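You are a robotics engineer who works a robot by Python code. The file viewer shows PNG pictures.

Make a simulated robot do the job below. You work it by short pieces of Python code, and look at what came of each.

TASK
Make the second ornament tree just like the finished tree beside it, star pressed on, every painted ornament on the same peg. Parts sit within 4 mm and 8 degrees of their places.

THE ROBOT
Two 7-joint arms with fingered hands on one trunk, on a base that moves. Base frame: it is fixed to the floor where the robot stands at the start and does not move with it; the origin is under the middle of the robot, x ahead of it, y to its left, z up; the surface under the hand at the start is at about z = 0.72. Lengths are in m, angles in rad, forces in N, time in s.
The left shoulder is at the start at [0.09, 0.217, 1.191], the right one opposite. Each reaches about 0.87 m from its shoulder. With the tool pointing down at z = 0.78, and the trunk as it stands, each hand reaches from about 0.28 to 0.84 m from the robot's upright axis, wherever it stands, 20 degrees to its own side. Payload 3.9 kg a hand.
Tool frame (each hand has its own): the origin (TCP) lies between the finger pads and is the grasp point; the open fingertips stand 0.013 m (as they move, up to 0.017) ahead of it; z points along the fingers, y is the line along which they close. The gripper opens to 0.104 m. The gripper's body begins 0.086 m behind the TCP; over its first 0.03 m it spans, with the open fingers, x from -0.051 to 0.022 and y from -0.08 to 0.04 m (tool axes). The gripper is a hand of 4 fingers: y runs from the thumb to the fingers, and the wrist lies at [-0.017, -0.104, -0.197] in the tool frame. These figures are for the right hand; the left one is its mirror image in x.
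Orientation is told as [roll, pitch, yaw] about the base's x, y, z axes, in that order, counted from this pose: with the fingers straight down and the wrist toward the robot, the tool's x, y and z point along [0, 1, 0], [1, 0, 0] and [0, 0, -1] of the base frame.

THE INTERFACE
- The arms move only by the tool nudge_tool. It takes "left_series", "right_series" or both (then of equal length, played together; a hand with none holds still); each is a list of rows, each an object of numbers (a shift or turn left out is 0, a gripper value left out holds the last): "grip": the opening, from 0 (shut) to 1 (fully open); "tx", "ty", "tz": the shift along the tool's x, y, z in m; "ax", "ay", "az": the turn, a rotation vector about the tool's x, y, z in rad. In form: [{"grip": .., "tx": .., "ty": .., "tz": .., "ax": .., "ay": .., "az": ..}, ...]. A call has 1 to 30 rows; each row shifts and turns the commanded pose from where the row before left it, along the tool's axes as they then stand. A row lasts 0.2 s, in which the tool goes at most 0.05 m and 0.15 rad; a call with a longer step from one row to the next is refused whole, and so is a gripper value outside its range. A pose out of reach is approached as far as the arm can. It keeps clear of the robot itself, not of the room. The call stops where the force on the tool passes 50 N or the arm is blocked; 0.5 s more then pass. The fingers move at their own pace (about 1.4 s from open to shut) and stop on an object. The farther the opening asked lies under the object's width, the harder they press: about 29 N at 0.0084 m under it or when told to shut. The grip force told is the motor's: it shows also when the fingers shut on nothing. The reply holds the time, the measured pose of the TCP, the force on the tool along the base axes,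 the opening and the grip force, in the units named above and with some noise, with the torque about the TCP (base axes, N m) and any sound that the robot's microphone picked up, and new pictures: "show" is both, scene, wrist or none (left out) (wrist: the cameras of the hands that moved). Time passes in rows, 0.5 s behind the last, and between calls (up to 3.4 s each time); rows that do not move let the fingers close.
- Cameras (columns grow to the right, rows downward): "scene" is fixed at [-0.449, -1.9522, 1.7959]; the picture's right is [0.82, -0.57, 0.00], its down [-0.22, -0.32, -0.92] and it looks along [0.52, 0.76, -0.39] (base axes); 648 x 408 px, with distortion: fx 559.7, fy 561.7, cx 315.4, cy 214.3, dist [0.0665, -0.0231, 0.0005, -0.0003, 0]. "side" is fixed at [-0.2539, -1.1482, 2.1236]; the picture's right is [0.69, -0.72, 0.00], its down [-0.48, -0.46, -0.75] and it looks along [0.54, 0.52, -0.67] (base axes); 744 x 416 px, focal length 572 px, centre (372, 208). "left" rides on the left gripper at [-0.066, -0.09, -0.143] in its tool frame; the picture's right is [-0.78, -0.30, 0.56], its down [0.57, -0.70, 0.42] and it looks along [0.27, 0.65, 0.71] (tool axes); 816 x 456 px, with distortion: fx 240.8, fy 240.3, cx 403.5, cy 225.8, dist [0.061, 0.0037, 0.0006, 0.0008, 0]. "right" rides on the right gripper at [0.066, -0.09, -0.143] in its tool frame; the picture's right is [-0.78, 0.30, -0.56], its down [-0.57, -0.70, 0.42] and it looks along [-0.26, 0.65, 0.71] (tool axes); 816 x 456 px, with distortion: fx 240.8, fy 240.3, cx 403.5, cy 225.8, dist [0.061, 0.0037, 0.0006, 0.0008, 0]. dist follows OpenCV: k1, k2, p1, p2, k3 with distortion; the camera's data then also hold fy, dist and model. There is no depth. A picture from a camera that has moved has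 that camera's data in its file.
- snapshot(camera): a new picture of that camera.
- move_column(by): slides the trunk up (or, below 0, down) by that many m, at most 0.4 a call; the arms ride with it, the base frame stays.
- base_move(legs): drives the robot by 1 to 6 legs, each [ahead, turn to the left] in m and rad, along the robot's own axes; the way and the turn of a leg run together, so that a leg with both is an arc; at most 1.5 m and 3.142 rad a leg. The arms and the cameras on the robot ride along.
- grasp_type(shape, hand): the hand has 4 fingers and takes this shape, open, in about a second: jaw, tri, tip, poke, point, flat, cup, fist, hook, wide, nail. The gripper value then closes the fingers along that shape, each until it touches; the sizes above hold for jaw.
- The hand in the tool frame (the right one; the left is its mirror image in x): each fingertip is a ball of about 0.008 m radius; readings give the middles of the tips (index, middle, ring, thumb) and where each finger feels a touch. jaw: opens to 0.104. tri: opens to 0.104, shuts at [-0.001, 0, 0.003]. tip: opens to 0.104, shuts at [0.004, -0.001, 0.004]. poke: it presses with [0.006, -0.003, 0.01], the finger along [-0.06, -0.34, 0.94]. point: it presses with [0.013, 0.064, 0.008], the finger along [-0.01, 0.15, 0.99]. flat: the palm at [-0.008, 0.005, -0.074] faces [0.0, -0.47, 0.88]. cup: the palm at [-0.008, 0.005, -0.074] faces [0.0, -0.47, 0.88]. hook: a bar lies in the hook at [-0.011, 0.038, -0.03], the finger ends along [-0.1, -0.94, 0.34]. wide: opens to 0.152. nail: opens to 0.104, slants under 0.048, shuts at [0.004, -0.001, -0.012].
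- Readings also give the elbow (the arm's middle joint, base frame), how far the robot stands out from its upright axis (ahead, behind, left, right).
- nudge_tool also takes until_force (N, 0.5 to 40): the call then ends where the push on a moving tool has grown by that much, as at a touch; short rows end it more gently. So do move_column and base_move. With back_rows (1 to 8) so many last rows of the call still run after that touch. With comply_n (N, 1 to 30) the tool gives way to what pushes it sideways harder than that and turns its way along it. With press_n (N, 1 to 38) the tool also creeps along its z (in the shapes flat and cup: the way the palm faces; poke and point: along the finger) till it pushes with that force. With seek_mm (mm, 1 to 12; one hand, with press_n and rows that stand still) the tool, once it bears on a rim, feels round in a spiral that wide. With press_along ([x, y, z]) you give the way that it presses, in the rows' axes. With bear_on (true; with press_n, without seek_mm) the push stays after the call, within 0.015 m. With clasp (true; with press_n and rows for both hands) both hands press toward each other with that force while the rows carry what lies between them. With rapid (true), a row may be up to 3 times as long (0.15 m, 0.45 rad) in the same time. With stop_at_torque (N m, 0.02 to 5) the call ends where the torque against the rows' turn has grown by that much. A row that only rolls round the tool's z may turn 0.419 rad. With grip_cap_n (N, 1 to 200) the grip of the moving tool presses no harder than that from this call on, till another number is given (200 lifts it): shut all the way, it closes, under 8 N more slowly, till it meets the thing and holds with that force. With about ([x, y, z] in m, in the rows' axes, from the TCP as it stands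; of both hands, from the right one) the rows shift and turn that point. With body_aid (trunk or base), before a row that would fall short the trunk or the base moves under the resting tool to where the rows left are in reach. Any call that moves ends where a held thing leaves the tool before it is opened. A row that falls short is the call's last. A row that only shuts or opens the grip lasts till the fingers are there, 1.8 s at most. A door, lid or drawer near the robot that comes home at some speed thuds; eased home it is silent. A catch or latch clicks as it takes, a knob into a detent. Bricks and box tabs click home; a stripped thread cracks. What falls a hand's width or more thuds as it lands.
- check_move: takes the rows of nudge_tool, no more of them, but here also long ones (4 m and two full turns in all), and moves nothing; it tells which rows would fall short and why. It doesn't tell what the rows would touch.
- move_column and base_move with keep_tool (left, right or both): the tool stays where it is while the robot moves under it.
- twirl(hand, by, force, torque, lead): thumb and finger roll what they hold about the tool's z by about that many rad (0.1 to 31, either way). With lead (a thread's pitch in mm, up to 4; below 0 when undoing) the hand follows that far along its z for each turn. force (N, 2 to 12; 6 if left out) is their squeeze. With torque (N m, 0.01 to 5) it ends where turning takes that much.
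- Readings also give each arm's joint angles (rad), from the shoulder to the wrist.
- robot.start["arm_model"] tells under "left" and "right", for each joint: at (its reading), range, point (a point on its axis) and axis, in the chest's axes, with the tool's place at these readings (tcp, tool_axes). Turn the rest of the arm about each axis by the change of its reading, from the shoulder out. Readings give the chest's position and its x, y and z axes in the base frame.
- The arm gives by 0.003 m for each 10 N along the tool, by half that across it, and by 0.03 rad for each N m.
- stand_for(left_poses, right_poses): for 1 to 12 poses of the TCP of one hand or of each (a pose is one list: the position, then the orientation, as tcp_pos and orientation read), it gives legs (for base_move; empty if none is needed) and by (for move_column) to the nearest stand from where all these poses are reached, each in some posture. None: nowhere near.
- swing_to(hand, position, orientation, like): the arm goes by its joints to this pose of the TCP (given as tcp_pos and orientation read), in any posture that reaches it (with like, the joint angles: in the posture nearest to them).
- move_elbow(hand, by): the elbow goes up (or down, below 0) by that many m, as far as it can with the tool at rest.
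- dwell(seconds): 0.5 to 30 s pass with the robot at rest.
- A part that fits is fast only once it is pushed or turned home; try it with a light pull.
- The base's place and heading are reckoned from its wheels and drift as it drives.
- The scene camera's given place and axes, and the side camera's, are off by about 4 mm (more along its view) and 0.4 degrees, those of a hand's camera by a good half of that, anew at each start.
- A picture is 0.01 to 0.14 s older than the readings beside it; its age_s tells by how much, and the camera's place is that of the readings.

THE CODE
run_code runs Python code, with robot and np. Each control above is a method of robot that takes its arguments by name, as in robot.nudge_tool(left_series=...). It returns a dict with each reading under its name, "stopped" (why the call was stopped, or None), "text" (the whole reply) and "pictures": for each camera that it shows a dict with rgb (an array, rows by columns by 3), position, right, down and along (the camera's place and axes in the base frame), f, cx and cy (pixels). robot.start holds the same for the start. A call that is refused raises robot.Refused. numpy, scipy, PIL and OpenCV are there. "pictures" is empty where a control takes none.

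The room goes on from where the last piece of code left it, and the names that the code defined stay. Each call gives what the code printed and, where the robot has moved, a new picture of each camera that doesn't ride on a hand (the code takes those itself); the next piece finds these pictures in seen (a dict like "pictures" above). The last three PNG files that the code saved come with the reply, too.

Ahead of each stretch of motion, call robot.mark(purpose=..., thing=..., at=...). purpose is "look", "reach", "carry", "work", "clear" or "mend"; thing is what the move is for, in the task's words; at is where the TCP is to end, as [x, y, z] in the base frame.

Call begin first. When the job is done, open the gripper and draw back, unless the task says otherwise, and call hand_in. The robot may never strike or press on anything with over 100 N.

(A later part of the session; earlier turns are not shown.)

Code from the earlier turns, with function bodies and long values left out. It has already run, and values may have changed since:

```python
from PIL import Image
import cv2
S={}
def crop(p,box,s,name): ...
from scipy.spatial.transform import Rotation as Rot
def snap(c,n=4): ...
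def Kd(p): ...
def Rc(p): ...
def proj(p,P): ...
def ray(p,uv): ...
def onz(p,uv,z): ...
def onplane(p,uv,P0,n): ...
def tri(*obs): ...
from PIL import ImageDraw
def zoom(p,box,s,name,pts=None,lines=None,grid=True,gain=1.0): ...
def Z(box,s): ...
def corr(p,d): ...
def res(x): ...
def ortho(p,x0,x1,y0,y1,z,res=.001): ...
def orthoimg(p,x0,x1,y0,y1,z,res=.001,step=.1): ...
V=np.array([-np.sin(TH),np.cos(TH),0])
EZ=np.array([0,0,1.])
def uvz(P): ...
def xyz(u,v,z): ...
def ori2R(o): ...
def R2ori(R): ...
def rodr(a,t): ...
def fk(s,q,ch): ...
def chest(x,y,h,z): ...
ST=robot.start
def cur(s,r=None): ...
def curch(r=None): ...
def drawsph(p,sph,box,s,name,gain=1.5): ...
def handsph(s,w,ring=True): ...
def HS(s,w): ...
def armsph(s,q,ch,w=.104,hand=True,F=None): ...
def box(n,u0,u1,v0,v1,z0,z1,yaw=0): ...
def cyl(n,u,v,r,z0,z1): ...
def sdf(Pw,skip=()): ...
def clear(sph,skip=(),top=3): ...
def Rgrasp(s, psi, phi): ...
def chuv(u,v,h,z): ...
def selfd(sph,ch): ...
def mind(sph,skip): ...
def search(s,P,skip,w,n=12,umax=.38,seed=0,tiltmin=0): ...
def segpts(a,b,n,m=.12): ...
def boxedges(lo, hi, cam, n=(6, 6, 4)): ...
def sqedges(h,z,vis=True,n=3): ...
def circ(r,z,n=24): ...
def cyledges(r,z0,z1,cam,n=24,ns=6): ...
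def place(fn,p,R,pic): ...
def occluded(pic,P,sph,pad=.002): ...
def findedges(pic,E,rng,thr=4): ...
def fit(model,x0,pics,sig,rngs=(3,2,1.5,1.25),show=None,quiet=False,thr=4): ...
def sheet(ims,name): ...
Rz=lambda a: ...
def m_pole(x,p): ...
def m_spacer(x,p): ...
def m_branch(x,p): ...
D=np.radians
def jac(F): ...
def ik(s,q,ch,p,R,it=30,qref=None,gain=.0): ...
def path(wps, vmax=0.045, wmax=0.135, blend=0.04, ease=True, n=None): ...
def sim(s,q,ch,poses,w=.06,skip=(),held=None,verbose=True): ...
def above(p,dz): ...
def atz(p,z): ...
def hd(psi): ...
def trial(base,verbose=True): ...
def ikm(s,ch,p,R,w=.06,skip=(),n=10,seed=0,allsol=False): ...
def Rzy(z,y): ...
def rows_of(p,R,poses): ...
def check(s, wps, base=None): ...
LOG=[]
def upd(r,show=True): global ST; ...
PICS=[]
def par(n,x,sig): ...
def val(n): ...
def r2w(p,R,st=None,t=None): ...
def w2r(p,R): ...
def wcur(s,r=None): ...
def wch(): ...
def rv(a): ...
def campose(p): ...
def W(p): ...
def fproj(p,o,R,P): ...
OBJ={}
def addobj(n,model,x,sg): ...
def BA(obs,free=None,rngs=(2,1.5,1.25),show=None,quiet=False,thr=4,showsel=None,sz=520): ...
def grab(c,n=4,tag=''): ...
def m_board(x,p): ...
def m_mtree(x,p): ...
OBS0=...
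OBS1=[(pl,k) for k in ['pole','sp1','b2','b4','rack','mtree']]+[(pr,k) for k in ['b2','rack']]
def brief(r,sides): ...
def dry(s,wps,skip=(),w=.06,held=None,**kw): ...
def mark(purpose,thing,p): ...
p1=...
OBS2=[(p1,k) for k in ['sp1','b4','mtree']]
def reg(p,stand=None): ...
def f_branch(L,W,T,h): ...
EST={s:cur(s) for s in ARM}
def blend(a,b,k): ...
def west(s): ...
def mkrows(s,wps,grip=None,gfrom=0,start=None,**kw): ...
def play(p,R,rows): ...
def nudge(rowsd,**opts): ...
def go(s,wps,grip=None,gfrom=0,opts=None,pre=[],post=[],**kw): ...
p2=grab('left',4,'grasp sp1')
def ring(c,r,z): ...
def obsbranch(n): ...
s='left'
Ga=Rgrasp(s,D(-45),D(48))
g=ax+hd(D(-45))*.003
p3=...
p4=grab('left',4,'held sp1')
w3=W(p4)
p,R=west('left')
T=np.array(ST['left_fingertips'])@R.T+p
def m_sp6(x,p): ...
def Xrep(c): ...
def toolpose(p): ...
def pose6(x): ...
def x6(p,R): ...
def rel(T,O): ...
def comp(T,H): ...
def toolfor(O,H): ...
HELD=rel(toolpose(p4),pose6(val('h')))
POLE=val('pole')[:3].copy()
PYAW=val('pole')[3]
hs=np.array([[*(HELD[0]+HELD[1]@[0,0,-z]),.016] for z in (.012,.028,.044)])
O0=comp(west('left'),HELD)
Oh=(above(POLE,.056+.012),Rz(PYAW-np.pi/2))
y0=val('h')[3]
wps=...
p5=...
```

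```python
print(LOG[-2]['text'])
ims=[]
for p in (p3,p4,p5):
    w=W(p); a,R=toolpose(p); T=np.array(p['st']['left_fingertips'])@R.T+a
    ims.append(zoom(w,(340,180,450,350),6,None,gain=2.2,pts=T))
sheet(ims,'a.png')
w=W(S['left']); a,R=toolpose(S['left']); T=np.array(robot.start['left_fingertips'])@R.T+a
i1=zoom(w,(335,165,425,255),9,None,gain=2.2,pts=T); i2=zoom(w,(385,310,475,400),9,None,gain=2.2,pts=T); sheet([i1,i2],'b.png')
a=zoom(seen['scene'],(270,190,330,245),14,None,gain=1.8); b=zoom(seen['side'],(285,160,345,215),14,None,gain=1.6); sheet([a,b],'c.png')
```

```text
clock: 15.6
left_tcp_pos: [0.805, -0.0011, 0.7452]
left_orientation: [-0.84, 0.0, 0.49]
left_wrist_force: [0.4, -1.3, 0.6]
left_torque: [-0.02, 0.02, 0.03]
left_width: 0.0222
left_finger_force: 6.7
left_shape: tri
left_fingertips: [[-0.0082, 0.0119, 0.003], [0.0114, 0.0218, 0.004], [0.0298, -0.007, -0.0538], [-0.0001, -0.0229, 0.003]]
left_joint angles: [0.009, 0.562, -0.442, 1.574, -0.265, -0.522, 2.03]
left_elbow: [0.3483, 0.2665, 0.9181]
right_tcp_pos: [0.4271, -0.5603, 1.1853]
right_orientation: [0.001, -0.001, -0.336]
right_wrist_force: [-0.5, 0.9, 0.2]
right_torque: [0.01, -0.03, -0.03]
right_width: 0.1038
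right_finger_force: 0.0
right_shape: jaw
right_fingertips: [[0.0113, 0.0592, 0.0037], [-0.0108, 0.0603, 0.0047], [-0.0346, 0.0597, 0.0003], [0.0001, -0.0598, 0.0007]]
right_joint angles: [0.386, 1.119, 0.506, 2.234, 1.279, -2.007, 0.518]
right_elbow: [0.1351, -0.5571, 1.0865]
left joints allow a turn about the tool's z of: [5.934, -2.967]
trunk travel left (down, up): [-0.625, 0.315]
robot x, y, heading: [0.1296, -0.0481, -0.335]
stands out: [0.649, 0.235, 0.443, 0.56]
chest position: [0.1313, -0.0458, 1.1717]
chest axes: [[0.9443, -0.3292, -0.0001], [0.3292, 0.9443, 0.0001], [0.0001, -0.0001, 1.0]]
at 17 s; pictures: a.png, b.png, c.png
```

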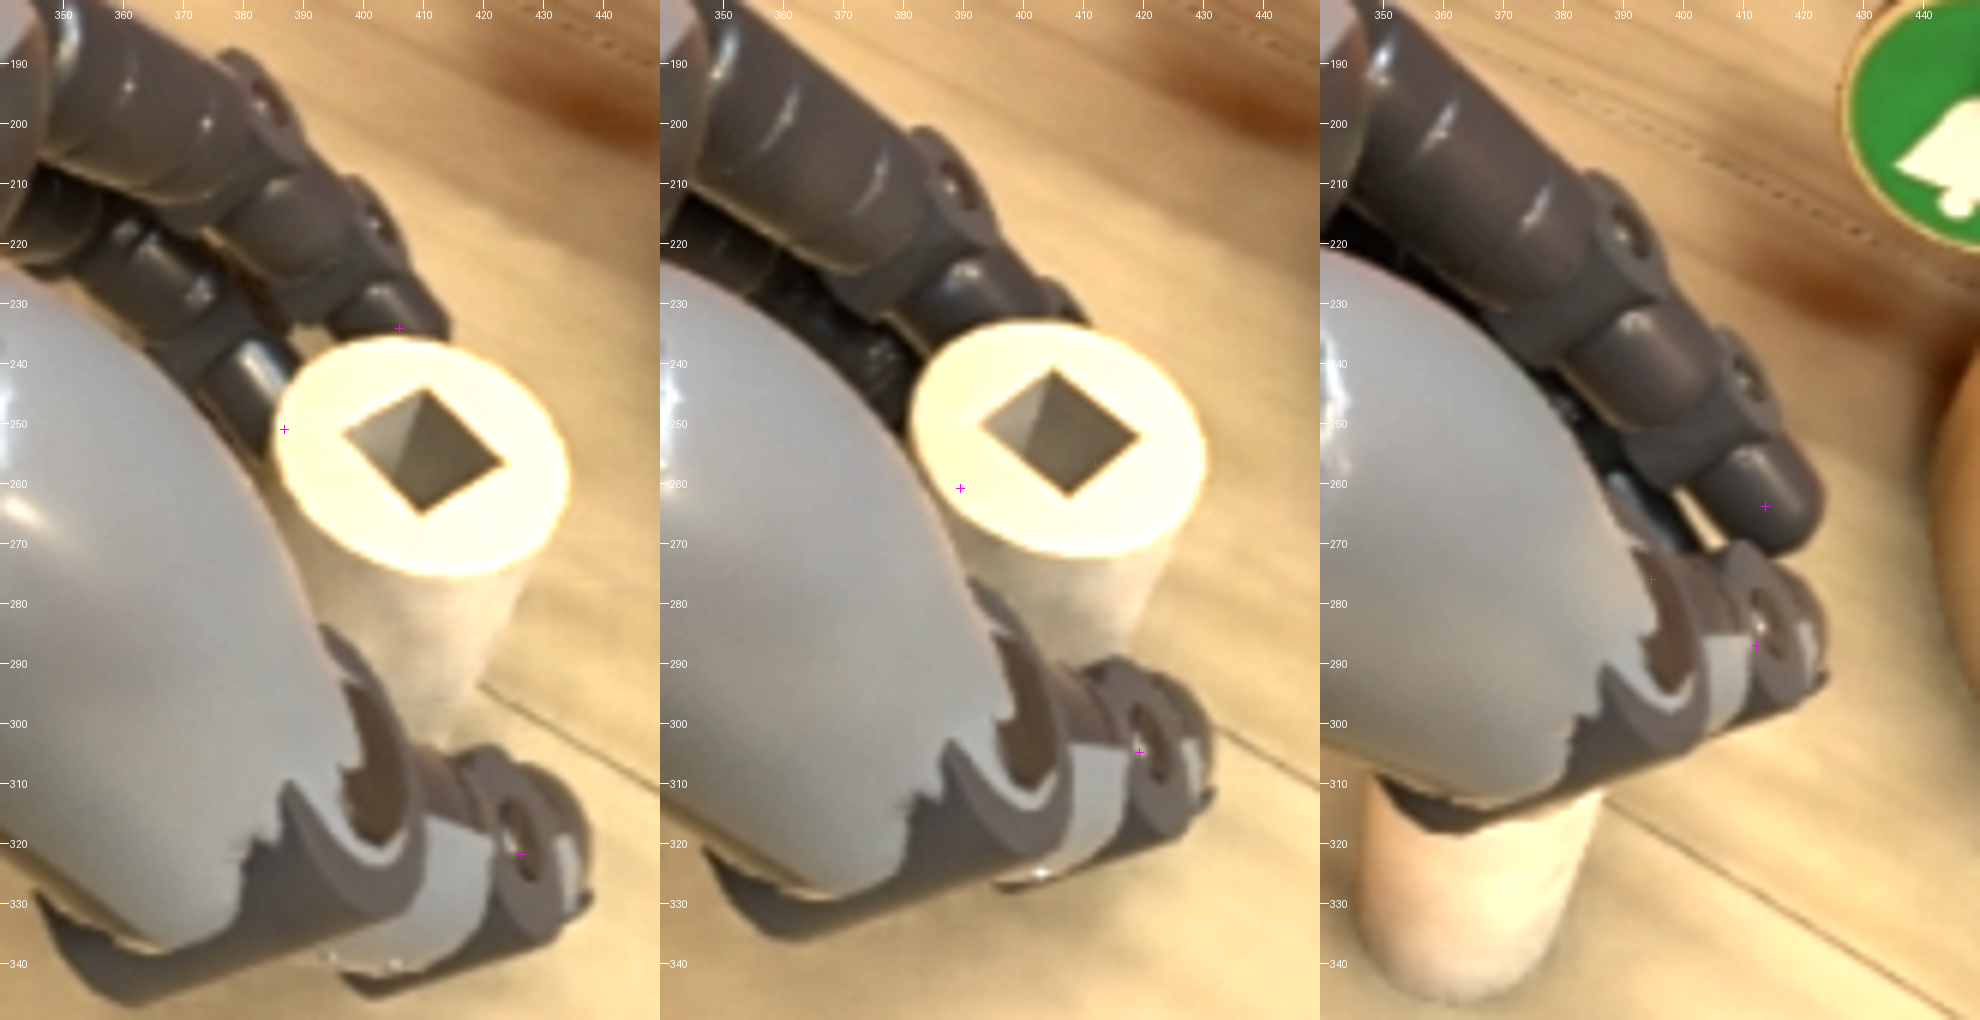

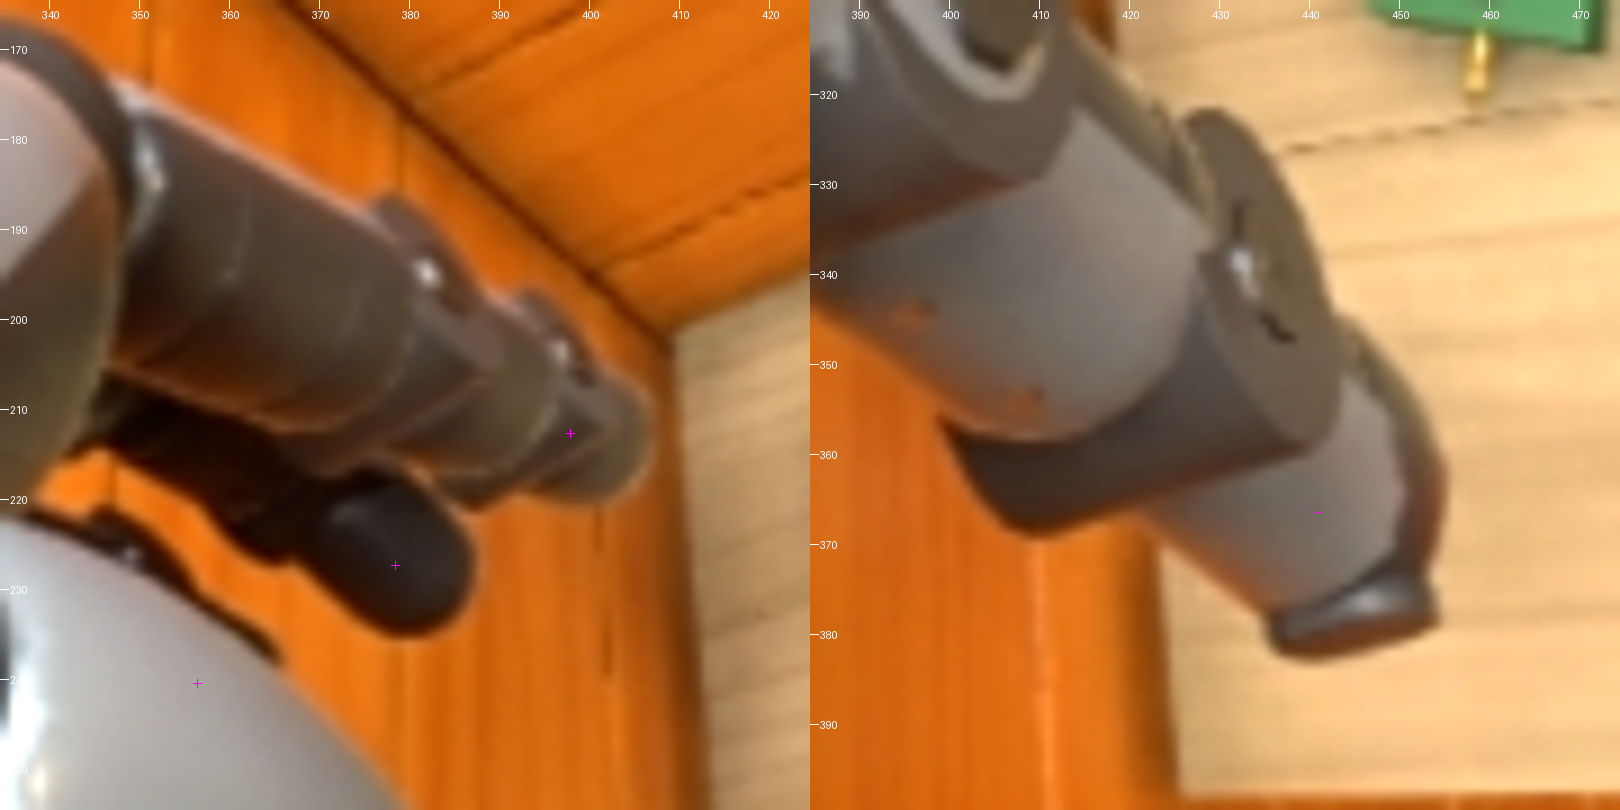

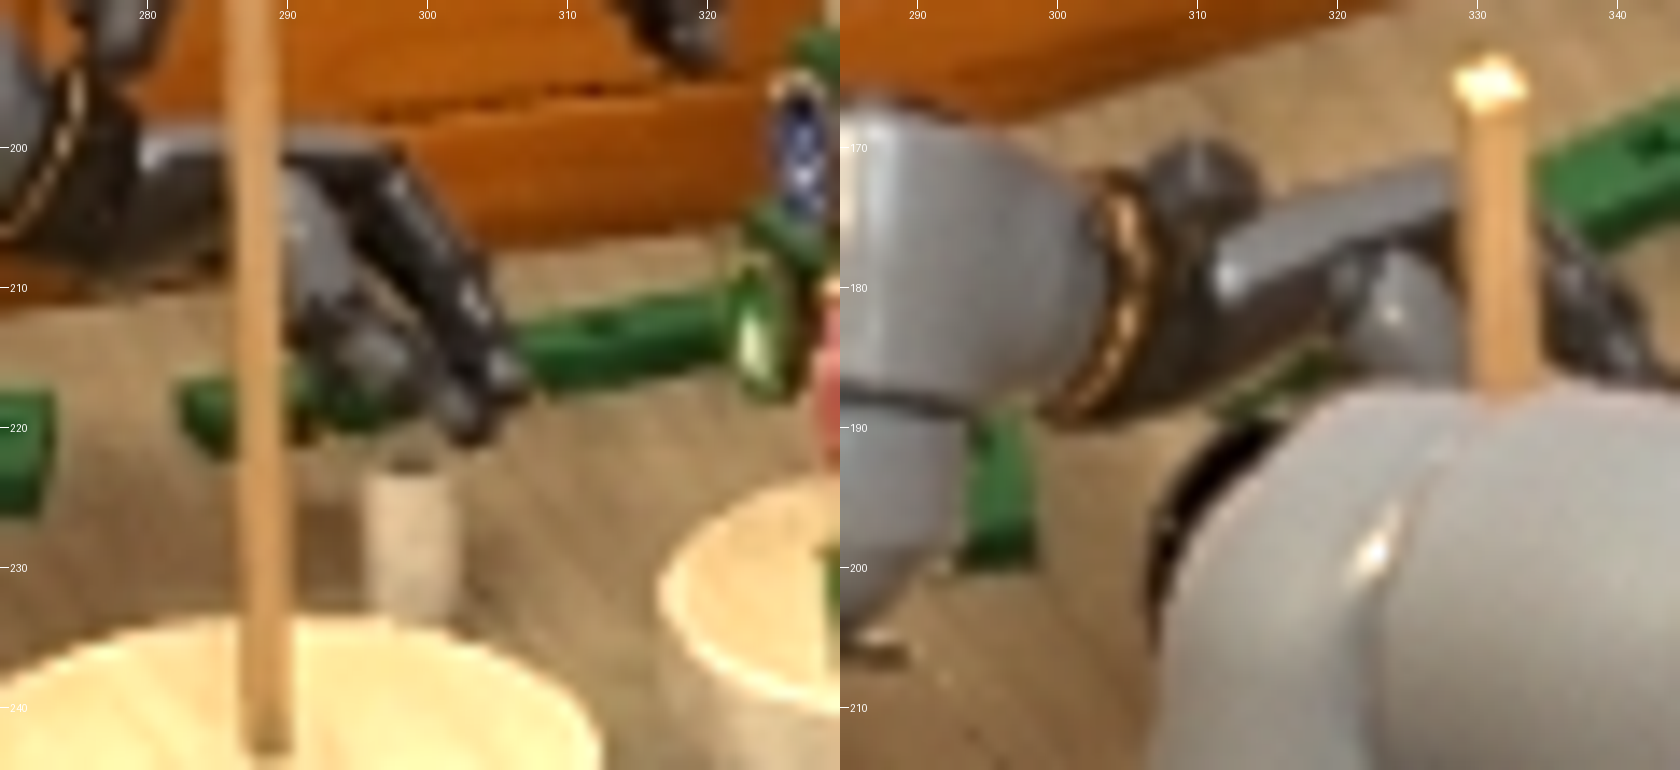

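```python
w5=W(p5); c=onz(w5,(363,331),.714); print(c,uvz(c))
s='left'; Ga=Rgrasp(s,D(-80),0); pre=atz(c,.815)
wps=[(pre,Ga)]
if dry(s,wps):
    mark('mend','first spacer',pre)
    go(s,wps,grip=.55)
    print(ST['left_fingertips'])
    p6=grab('left',6,'pre sp1c'); zoom(p6,(0,0,816,456),2,'a.png',grid=False,gain=1.2)
```

```text
[0.796  0.0162 0.714 ] [0.7543 0.2548 0.714 ]
 left n=10 err=0.000 arm=(0.056, 'lwall', 5, 6) hand=(0.041, 'mo0', 2, 9) held=(9,) self=0.139 jm=(0.65, 4, 5) q=[ 0.51  1.09 -0.87  1.85  0.49 -1.07  1.2 ] elb=[0.36 0.45 1.06]
   every row is in reach
  vs plan mm [-1.5 -0.  -1.3] deg [-0.2 -0.  -0.1]
left uvz [0.7528 0.2548 0.8137] F [-0.9, -0.6, 0.7] T [-0.04, -0.01, 0.01] w 0.0565 ff 0.1 q [ 0.49  1.08 -0.85  1.86  0.48 -1.07  1.19] elb [0.35 0.45 1.05] chz 1.1717
  t 19.1 stopped: None left joints allow a turn about the tool's z of: [2.793, -2.094]
[[-0.0103, 0.0363, 0.004], [0.012, 0.0367, 0.0033], [0.0298, -0.007, -0.0538], [0.0001, -0.0379, 0.0032]]
at 19 s; pictures: scene, side, a.png
```

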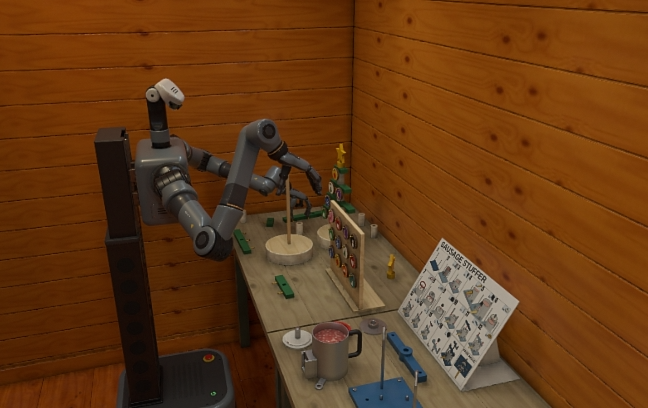

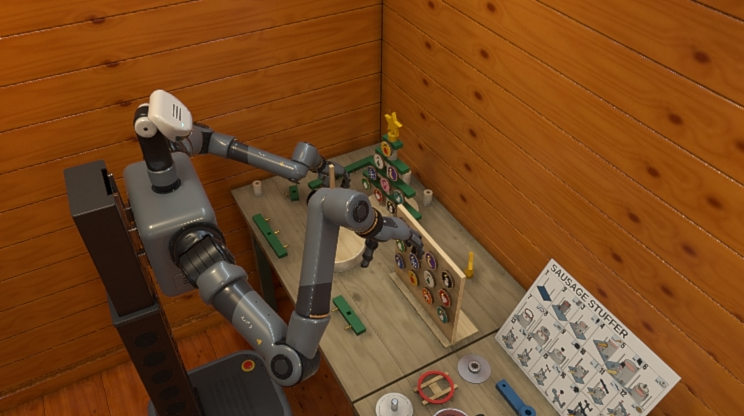

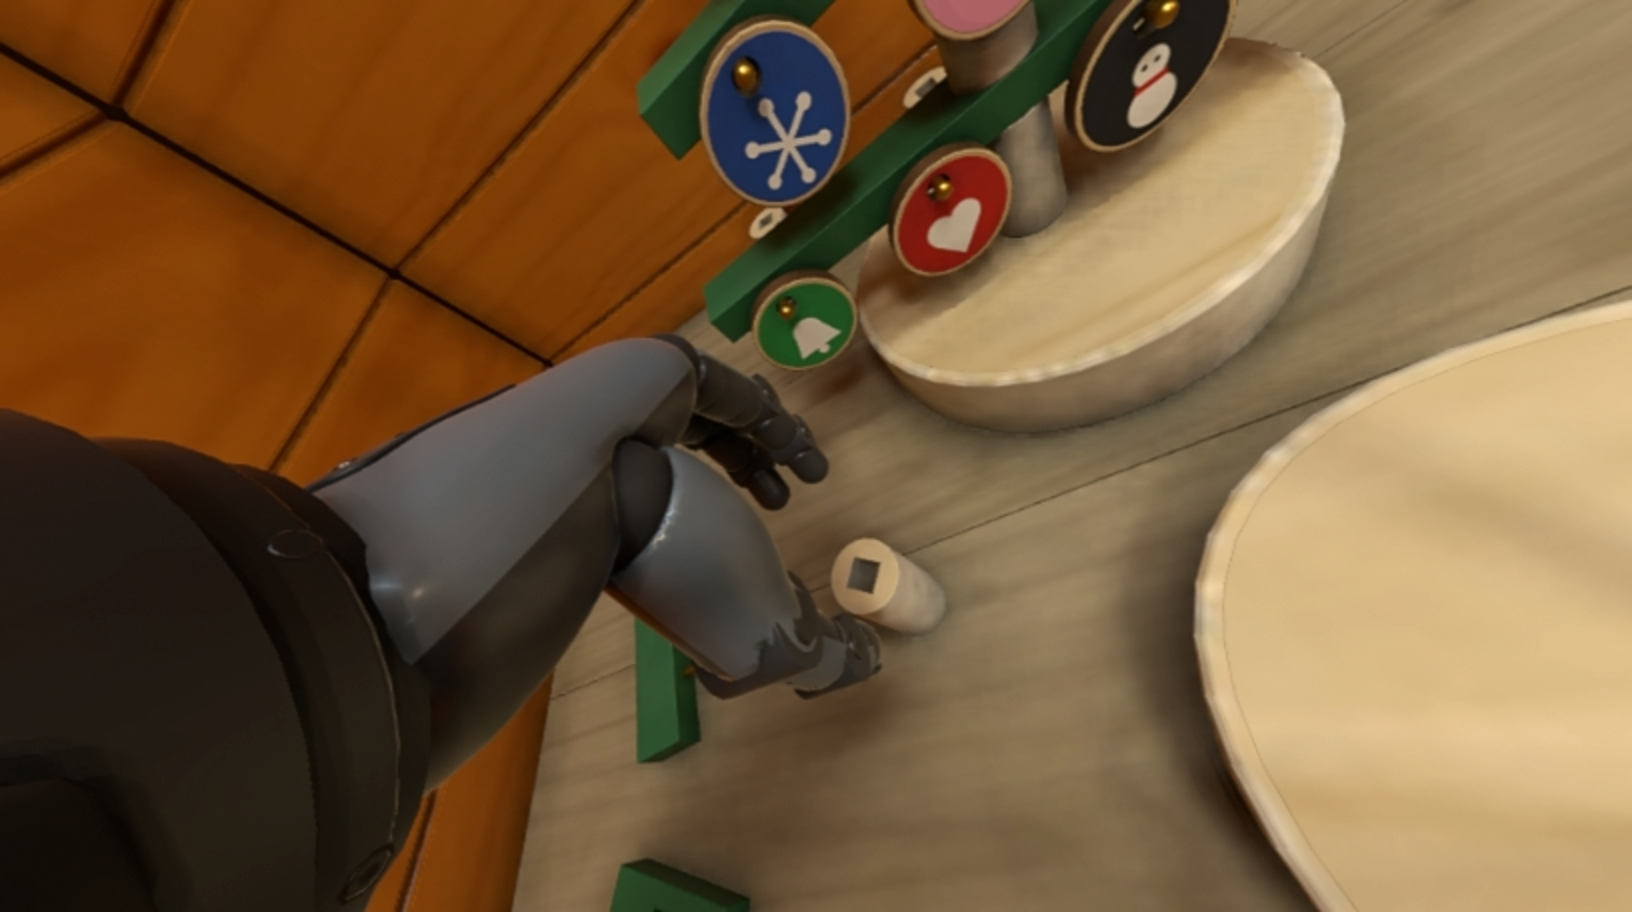

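```python
def orthoplane(p,O,ex,ey,w,h,res=.0002,step=.01,gain=1.4):
    # ex: to the right, ey: up ; O: centre
    a=np.arange(-w/2,w/2,res); b=np.arange(h/2,-h/2,-res); A,B=np.meshgrid(a,b); P=O+A.reshape(-1,1)*ex+B.reshape(-1,1)*ey
    uv=proj(p,P).astype(np.float32); im=cv2.remap(p['rgb'],uv[:,0].reshape(A.shape),uv[:,1].reshape(A.shape),cv2.INTER_CUBIC)
    im=Image.fromarray(np.clip(im*gain,0,255).astype(np.uint8)); d=ImageDraw.Draw(im)
    for x in np.arange(-int(w/2/step),int(w/2/step)+1)*step:
        X=(x+w/2)/res; d.line([(X,0),(X,im.height if abs(x)<1e-9 else 8)],fill=(0,255,255)); d.text((X+2,8),f'{x*1000:.0f}')
    for y in np.arange(-int(h/2/step),int(h/2/step)+1)*step:
        Y=(h/2-y)/res; d.line([(0,Y),(im.width if abs(y)<1e-9 else 8,Y)],fill=(0,255,255)); d.text((9,Y),f'{y*1000:.0f}')
    return im
mt=val('mtree'); Rm=Rz(mt[3]); ims=[]
for pp in (p1,p2,p5,p6):
    O=np.array([mt[0],mt[1],mt[2]-.009])+Rm@[-.016-.014,.078,-.01]
    ims.append(orthoplane(W(pp),O,-Rm[:,1],EZ,.16,.08))
o=Image.new('RGB',(1600,800)); [o.paste(im,((i%2)*800,(i//2)*400)) for i,im in enumerate(ims)]; o.save('a.png')
c=onz(W(p6),(432.5,287.5),.7703); print(c)
orthoplane(W(p6),c,np.array([0,-1.,0]),np.array([1.,0,0]),.05,.05,res=.0001).save('b.png')
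```

```text
[0.7975 0.0183 0.7703]
at 19 s; pictures: a.png, b.png
```

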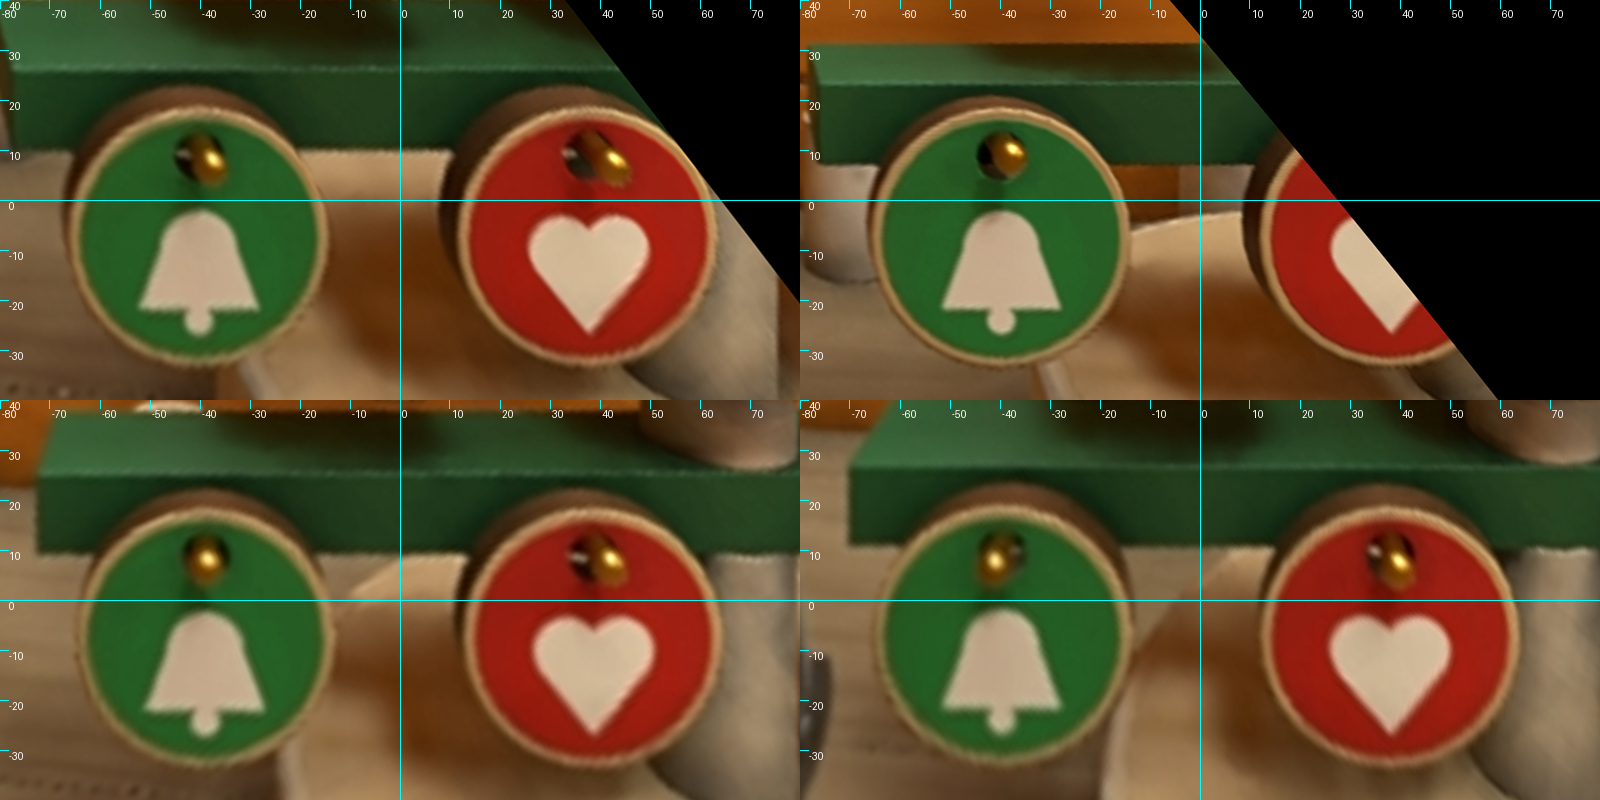

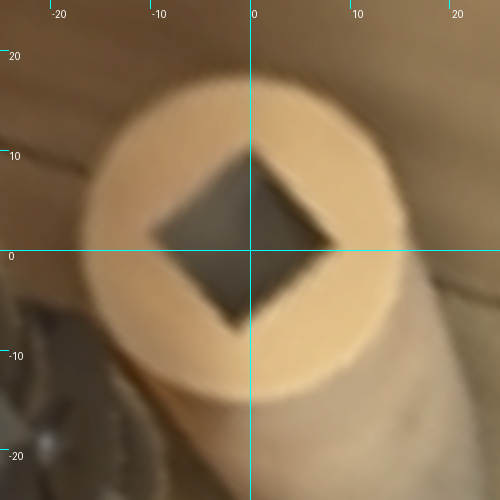

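```python
def Rdisc(yaw,tilt):
    # local z = face normal (toward the robot), local y = up
    n=-(np.cos(yaw)*np.array([1.,0,0])+np.sin(yaw)*np.array([0,1.,0])); n=n*np.cos(tilt)+EZ*np.sin(tilt); x=np.cross(EZ,n); x/=np.linalg.norm(x)
    return np.c_[x,np.cross(n,x),n]
par('rp',[.024],[.0005])
def adddisc(n,c,yaw,sg=(.002,.002,.002,.03,.05)):
    par(n,[*c,yaw,0],sg)
    OBJ[n]=([n,'rp'],lambda p,n=n:place(lambda c:np.c_[circ(val('rp')[0],0,32),np.full(32,c[2]>.02)],val(n)[:3],Rdisc(*val(n)[3:5]),p))
MODEL={'bell':(0,.117),'heart':(0,.039),'snowman':(0,-.039),'house':(0,-.117),'flake':(1,.078),'pig':(1,0),'sock':(1,-.078),'tree':(2,.039),'moon':(2,-.039),'sun':(3,0)}
for k,(i,y) in MODEL.items(): adddisc('m_'+k,np.array([mt[0],mt[1],mt[2]+i*mt[4]-.0262])+Rm@[-.030,y+.001,0],mt[3])
OD=[(p1,'m_bell'),(p1,'m_heart'),(p2,'m_bell'),(p5,'m_bell'),(p5,'m_heart'),(p5,'m_snowman'),(p5,'m_house'),(p5,'m_flake'),(p5,'m_pig'),(p6,'m_bell'),(p6,'m_heart'),(p6,'m_flake'),(p6,'m_snowman')]
OD+=[(S[c],'m_'+k) for c in ('left','right') for k in MODEL]
ALL=OBS0+OBS1+OBS2+[(p2,'b4'),(p2,'sp1b'),(p3,'sp1b'),(p5,'mtree'),(p6,'mtree'),(p5,'b4')]
addobj('h',m_sp6,[.7987,.0190,.7703,D(-49),0,0],[.003,.003,.0005,.2,.001,.001])
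BA(ALL+OD+[(p6,'h')],rngs=(1.5,1.25,1.0),show='a.png',showsel=lambda p,n:p is p5 or p is p6,sz=900); ALL=ALL+OD
```

```text
pole [ 0.6514 -0.1294  1.0807 -0.3321  0.0116  0.314 ] sd [0.0005 0.0004 0.0004 0.0066 0.0001 0.0006]
he_left [-0.0031  0.0001  0.004   0.0022 -0.0061  0.001 ] sd [0.0004 0.0004 0.0006 0.0007 0.0008 0.0008]
sp1 [ 0.7768  0.0931  0.7704 -0.4318  0.0159  0.0553  0.0131] sd [0.0005 0.0005 0.0005 0.0264 0.0001 0.0004 0.0001]
b1 [ 0.7472  0.1977  0.7324 -0.6099  0.0718  0.0324  0.0179  0.0135] sd [0.0006 0.0006 0.0007 0.0038 0.0005 0.0002 0.0003 0.0003]
b3 [ 0.5383  0.0869  0.7333 -0.2624  0.2295  0.0316  0.018   0.0137] sd [0.0005 0.0005 0.0007 0.0016 0.0005 0.0001 0.0003 0.0002]
b4 [ 0.9656  0.1564  0.7327 -1.7469  0.307   0.032   0.0172  0.0133] sd [0.0006 0.0005 0.0005 0.0013 0.0006 0.0001 0.0001 0.0002]
mtree [ 0.9007 -0.1538  0.8393 -0.2085  0.0745] sd [0.0005 0.0005 0.0004 0.0019 0.0001]
he_right [ 0.0021 -0.0001 -0.0012  0.003   0.0018  0.0021] sd [0.0006 0.0007 0.0007 0.001  0.0009 0.001 ]
b2 [ 0.4866 -0.3586  0.7338 -0.2563  0.1505  0.0322  0.0182  0.0137] sd [0.0005 0.0005 0.0006 0.0015 0.0003 0.0001 0.0002 0.0002]
rack [ 0.7109 -0.3431  1.0162 -0.3043  0.3199  0.0135  0.2891] sd [0.0005 0.0005 0.0005 0.0012 0.0004 0.0001 0.0004]
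he_scene [ 0.0026  0.0007  0.0016 -0.0001  0.0059 -0.0068] sd [0.0027 0.0027 0.0027 0.0013 0.0012 0.0012]
he_side [ 0.0037 -0.0021 -0.0004  0.0015 -0.0045  0.0002] sd [0.0027 0.0027 0.0021 0.0016 0.0015 0.0014]
st1 [-0.0004 -0.002  -0.0046] sd [0.0005 0.0005 0.0009]
sp1b [ 0.8027 -0.0009  0.7704 -0.6724  0.0162  0.0565  0.0131] sd [0.0006 0.0005 0.0004 0.017  0.0001 0.0003 0.0001]
m_bell [ 0.897  -0.0325  0.8121 -0.2185 -0.0116] sd [0.0005 0.0005 0.0004 0.004  0.0034]
rp [0.0239] sd [0.]
m_heart [ 0.8806 -0.1089  0.812  -0.2166 -0.0078] sd [0.0005 0.0005 0.0004 0.0035 0.0033]
m_snowman [ 0.8644 -0.1856  0.8118 -0.2167  0.0017] sd [0.0005 0.0005 0.0004 0.0037 0.0036]
m_house [ 0.8482 -0.2626  0.8113 -0.2217 -0.0047] sd [0.0005 0.0005 0.0004 0.0031 0.0038]
m_flake [ 0.887  -0.0702  0.8877 -0.1871  0.0516] sd [0.0005 0.0005 0.0004 0.0081 0.0064]
m_pig [ 0.8725 -0.1469  0.8878 -0.2469  0.1033] sd [0.0005 0.0005 0.0004 0.0068 0.0077]
m_sock [ 0.8555 -0.2233  0.8863 -0.1569  0.0066] sd [0.0006 0.0005 0.0006 0.0108 0.0092]
m_tree [ 0.88   -0.1092  0.9638 -0.2171  0.0967] sd [0.0006 0.0005 0.0005 0.0122 0.009 ]
m_moon [ 0.8645 -0.1859  0.9605 -0.1829  0.0126] sd [0.0006 0.0005 0.0005 0.0107 0.0095]
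m_sun [ 0.8723 -0.1472  1.0349 -0.2066 -0.0091] sd [0.0006 0.0005 0.0005 0.0118 0.0087]
h [ 0.7981  0.019   0.7704 -0.8646  0.0006 -0.0001] sd [0.0005 0.0005 0.0004 0.034  0.001  0.001 ]
j3:pole:96:0.23 j3:sp1:53:0.20 j3:b1:58:0.17 j3:b3:80:0.22 j3:b4:149:0.17 j3:mtree:75:0.17 j4:pole:98:0.21 j4:sp1:50:0.17 j4:b1:58:0.17 j4:b2:84:0.14 j4:b3:86:0.29 j4:b4:131:0.17 j4:mtree:81:0.23 j4:rack:59:0.12 j1:pole:91:0.23 j1:b2:90:0.07 j1:rack:138:0.14 j2:b2:89:0.12 j2:rack:138:0.13 j5:pole:91:0.20 j5:sp1:55:0.17 j5:b2:74:0.24 j5:b4:36:0.15 j5:rack:94:0.16 j5:mtree:62:0.15 j6:b2:89:0.19 j6:rack:115:0.12 j7:sp1:45:0.09 j7:b4:116:0.08 j7:mtree:19:0.45 j8:b4:118:0.09 j8:sp1b:56:0.15 j9:sp1b:38:0.07 j11:mtree:17:0.25 j12:mtree:11:0.19 j11:b4:24:0.05 j7:m_bell:32:0.08 j7:m_heart:32:0.12 j8:m_bell:32:0.06 j11:m_bell:32:0.08 j11:m_heart:32:0.08 j11:m_snowman:32:0.10 j11:m_house:32:0.09 j11:m_flake:27:0.27 j11:m_pig:22:0.27 j12:m_bell:32:0.09 j12:m_heart:32:0.10 j12:m_flake:25:0.25 j12:m_snowman:24:0.07 j3:m_bell:24:0.33 j3:m_heart:32:0.37 j3:m_snowman:30:0.31 j3:m_house:28:0.17 j3:m_flake:31:0.26 j3:m_pig:26:0.23 j3:m_sock:28:0.18 j3:m_tree:30:0.19 j3:m_moon:30:0.18 j3:m_sun:28:0.33 j4:m_bell:32:0.24 j4:m_heart:32:0.26 j4:m_snowman:32:0.21 j4:m_house:29:0.22 j4:m_flake:27:0.29 j4:m_pig:27:0.24 j4:m_sock:30:0.20 j4:m_tree:24:0.14 j4:m_moon:31:0.30 j4:m_sun:25:0.13 j12:h:71:0.16
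at 19 s; pictures: a.png
```

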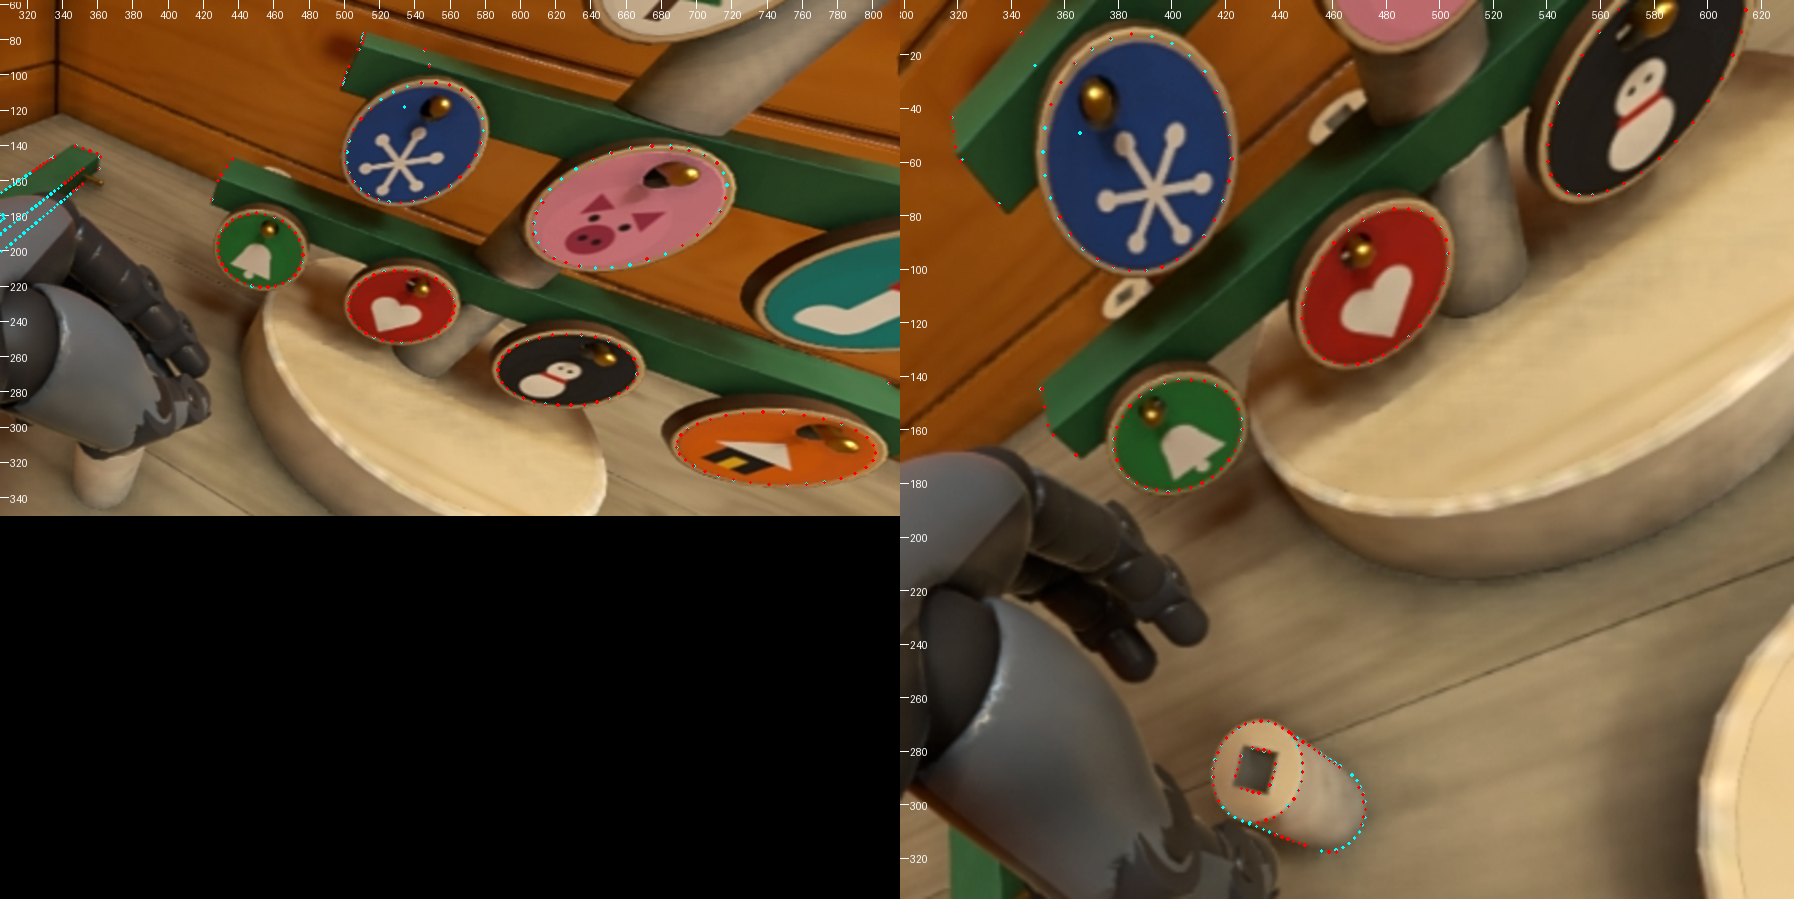

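```python
def sync(s,p,k=.7): EST[s]=blend(EST[s],w2r(*toolpose(p)),k)
def tips(s): print('  tips',ST[s+'_fingertips'],[f'{k}: {v}' for k,v in ST.items() if 'touch' in k or 'feel' in k])
sync('left',p6)
Ga=Rgrasp(s,D(-75),0); g=atz(val('h'),.7704-.013)-Ga[:,0]*.001
mark('mend','first spacer',g)
go(s,[(above(g,.03),Ga),(g,Ga)],grip=.44,vmax=.025,blend=.012,post=[dict(grip=.255),{},{}],opts=dict(grip_cap_n=10)); tips(s)
p7=grab('left',4,'held sp1'); zoom(p7,(340,190,470,340),6,'a.png',gain=1.6)
```

```text
vs plan mm [-0.8 -0.3  1.1] deg [ 0.1  0.  -0.2]
left uvz [0.7548 0.2568 0.7585] F [-0.3, 1.2, 0.3] T [-0.02, 0.02, 0.02] w 0.027 ff 2.1 q [ 0.48  0.97 -0.92  1.71  0.35 -1.04  1.3 ] elb [0.36 0.43 1.03] chz 1.1719
  t 22.2 stopped: None left_mean force: [0.05, 0.04, 0.28] left_touch: [[-0.0069, 0.0145, 0.0035], [0.0067, 0.0142, 0.0038], -, [-0.0015, -0.0151, 0.0033]] right_mean force: [-0.05, -0.43, 0.3] left joints allow a turn about the tool's z of: [0.873, -2.269]
  tips [[-0.0087, 0.0209, 0.0037], [0.0108, 0.0194, 0.0062], [0.0301, -0.0063, -0.0595], [-0.0003, -0.023, 0.0019]] ['left_touch: [[-0.0069, 0.0145, 0.0035], [0.0067, 0.0142, 0.0038], None, [-0.0015, -0.0151, 0.0033]]']
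at 22 s; pictures: scene, side, a.png
```

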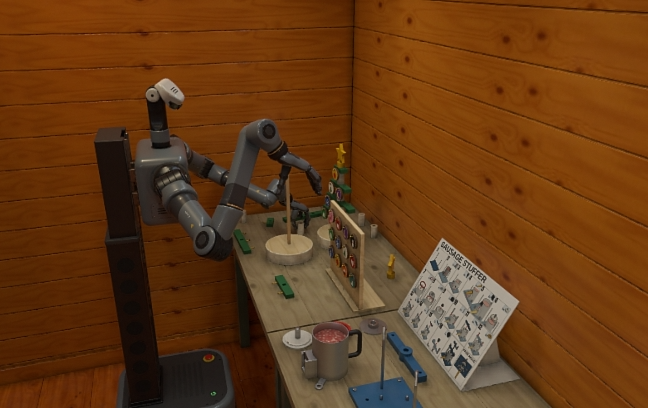

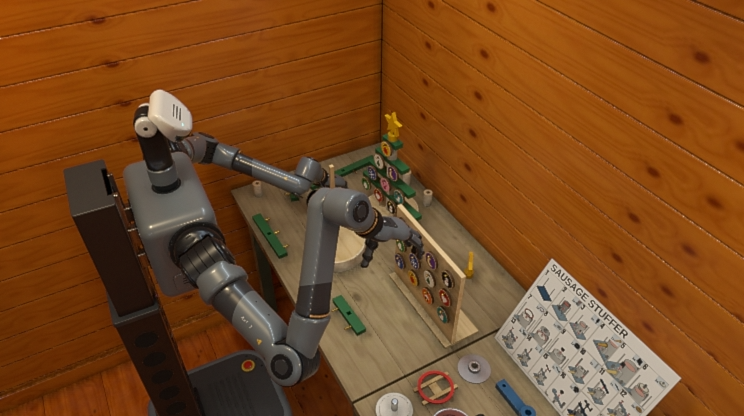

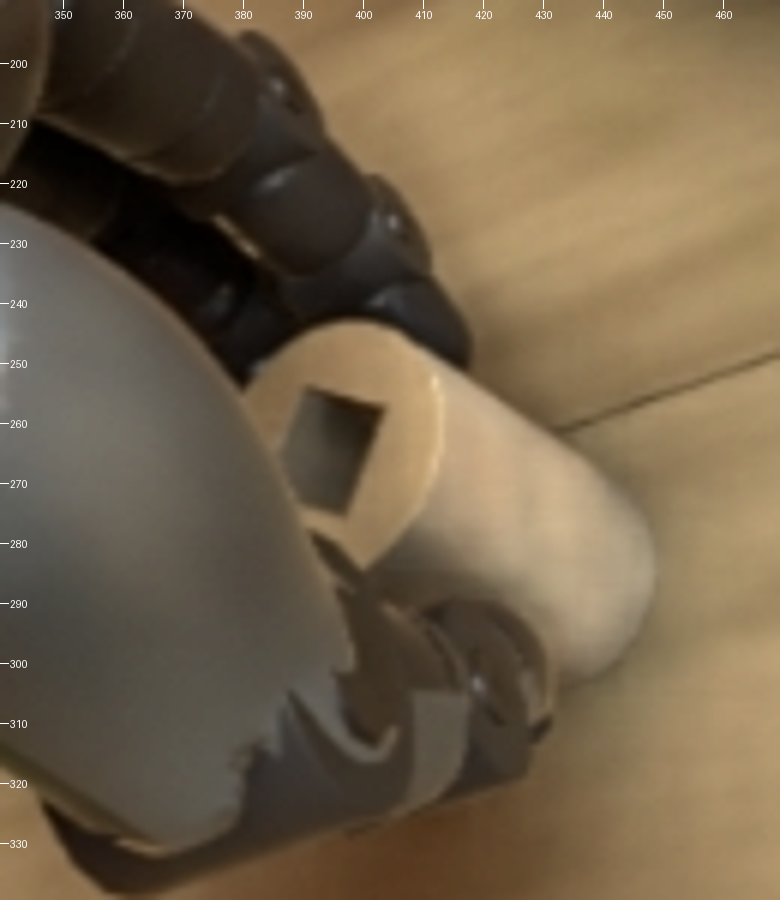

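```python
p0=west(s)
mark('carry','first spacer',above(p0[0],.04))
go(s,[(above(p0[0],.04),p0[1])],vmax=.02,pre=[dict(grip=.223),{},{}],opts=dict(grip_cap_n=9)); tips(s)
p8=grab('left',4,'lift sp1'); zoom(p8,(340,190,470,340),6,'a.png',gain=1.6)
```

```text
vs plan mm [-0.6 -1.7  0.6] deg [0.  0.  0.3]
left uvz [0.7548 0.2554 0.7984] F [0.7, -0.2, 0.7] T [0.01, -0.01, 0.03] w 0.0263 ff 6.6 q [ 0.49  1.02 -0.87  1.8   0.42 -1.12  1.27] elb [0.36 0.44 1.04] chz 1.1719
  t 24.0 stopped: None left_touch: [[-0.0077, 0.0164, 0.0042], [0.0081, 0.0141, 0.0032], -, [-0.0012, -0.0154, 0.003]] left joints allow a turn about the tool's z of: [2.618, -2.094]
  tips [[-0.0087, 0.0209, 0.0037], [0.0109, 0.0183, 0.004], [0.0299, -0.0039, -0.0635], [-0.0004, -0.0216, 0.0017]] ['left_touch: [[-0.0077, 0.0164, 0.0042], [0.0081, 0.0141, 0.0032], None, [-0.0012, -0.0154, 0.003]]']
at 24 s; pictures: scene, side, a.png
```

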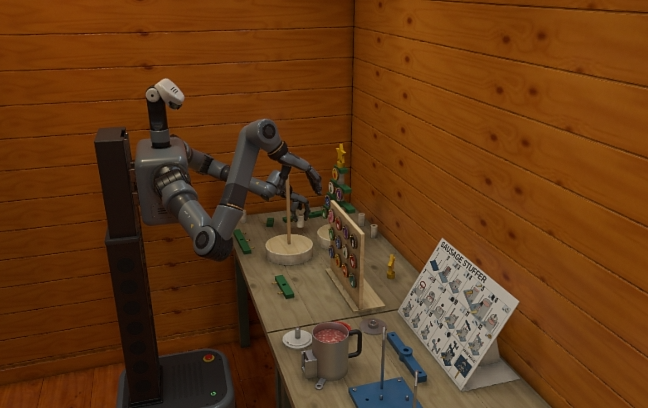

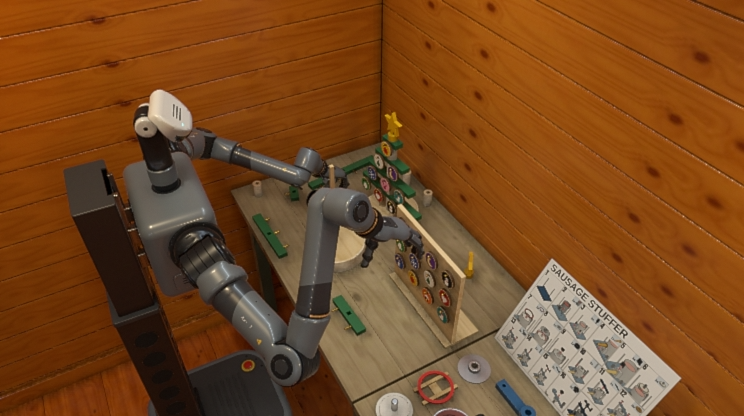

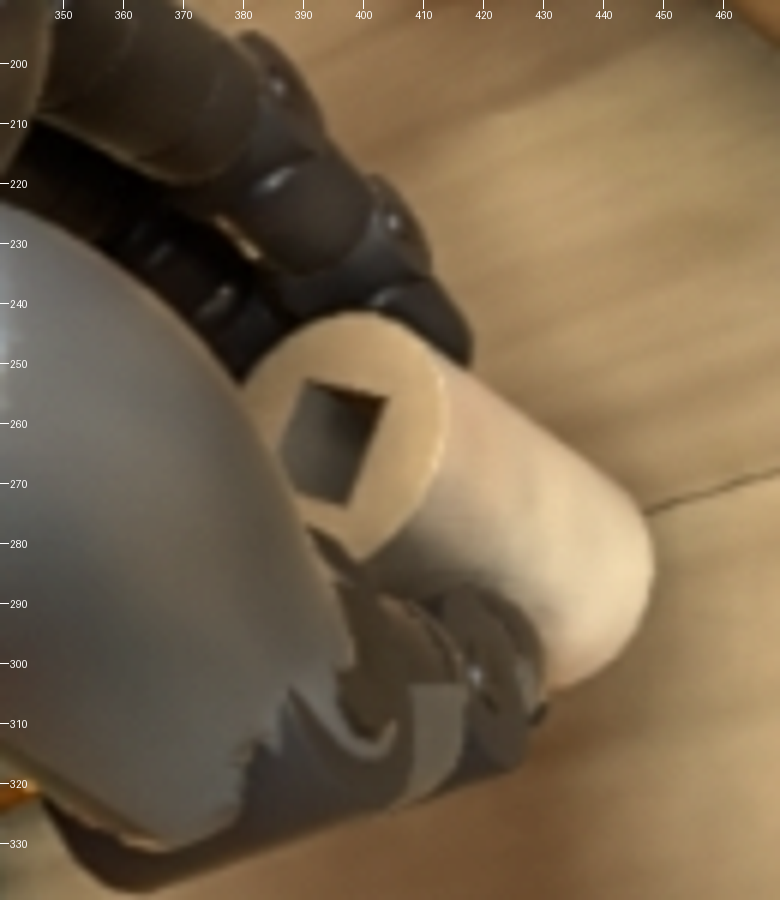

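```python
def fitheld(p,model,H,sg=(.003,.003,.002,.1,.08,.08),rngs=(4,3,2,1.5,1.25),show=None,name='h',sz=600):
    addobj(name,model,x6(*comp(toolpose(p),H)),sg); BA([(p,name)],free=[name],rngs=rngs,show=show,quiet=True,sz=sz)
    x=val(name); H2=rel(toolpose(p),pose6(x)); print(' held: yaw,tilts deg',np.degrees(x[3:]).round(1),'pos',x[:3],'in tool mm',(H2[0]*1000).round(1)); return H2
HELD=rel(toolpose(p7),pose6(val('h')))
HELD=fitheld(p7,m_sp6,HELD); HELD=fitheld(p8,m_sp6,HELD,show='b.png')
POLE=val('pole')[:3].copy(); PYAW=val('pole')[3]
hs=np.array([[*(HELD[0]+HELD[1]@[0,0,-z]),.016] for z in (.012,.028,.044)])
O0=comp(west('left'),HELD); Oh=(above(POLE,.056+.010),Rz(PYAW-np.pi/2)); y0=val('h')[3]
wps=[toolfor(o,HELD) for o in [(xyz(.72,.19,1.13),Rz(y0-D(45))),(above(Oh[0],.015)+V*.03,Oh[1]),Oh]]
if dry(s,wps,held=hs,w=.03,blend=.035) and np.degrees(np.abs(val('h')[4:])).max()<8:
    mark('carry','first spacer',wps[-1][0])
    go(s,wps,blend=.035); tips(s)
    p9=grab('left',6,'hover sp1'); zoom(p9,(0,0,816,456),2,'a.png',grid=False,gain=1.2)
```

```text
held: yaw,tilts deg [-56.8   1.8  -5.2] pos [0.7982 0.0189 0.7672] in tool mm [ 1.3 -0.3 -8.4]
 held: yaw,tilts deg [-61.7   3.6  -9. ] pos [0.7974 0.0162 0.8092] in tool mm [ -1.8  -1.1 -11.4]
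 left n=13 err=0.000 arm=(0.042, 'lwall', 5, 4) hand=(0.041, 'pole', 19, 12) held=(0.006, 'pole', 2, 12) self=0.163 jm=(0.41, 4, 11) q=[ 1.18  1.09 -0.62  2.1   1.49 -1.58  0.71] elb=[0.45 0.41 1.18]
   every row is in reach
at 24 s; pictures: scene, side, b.png
```

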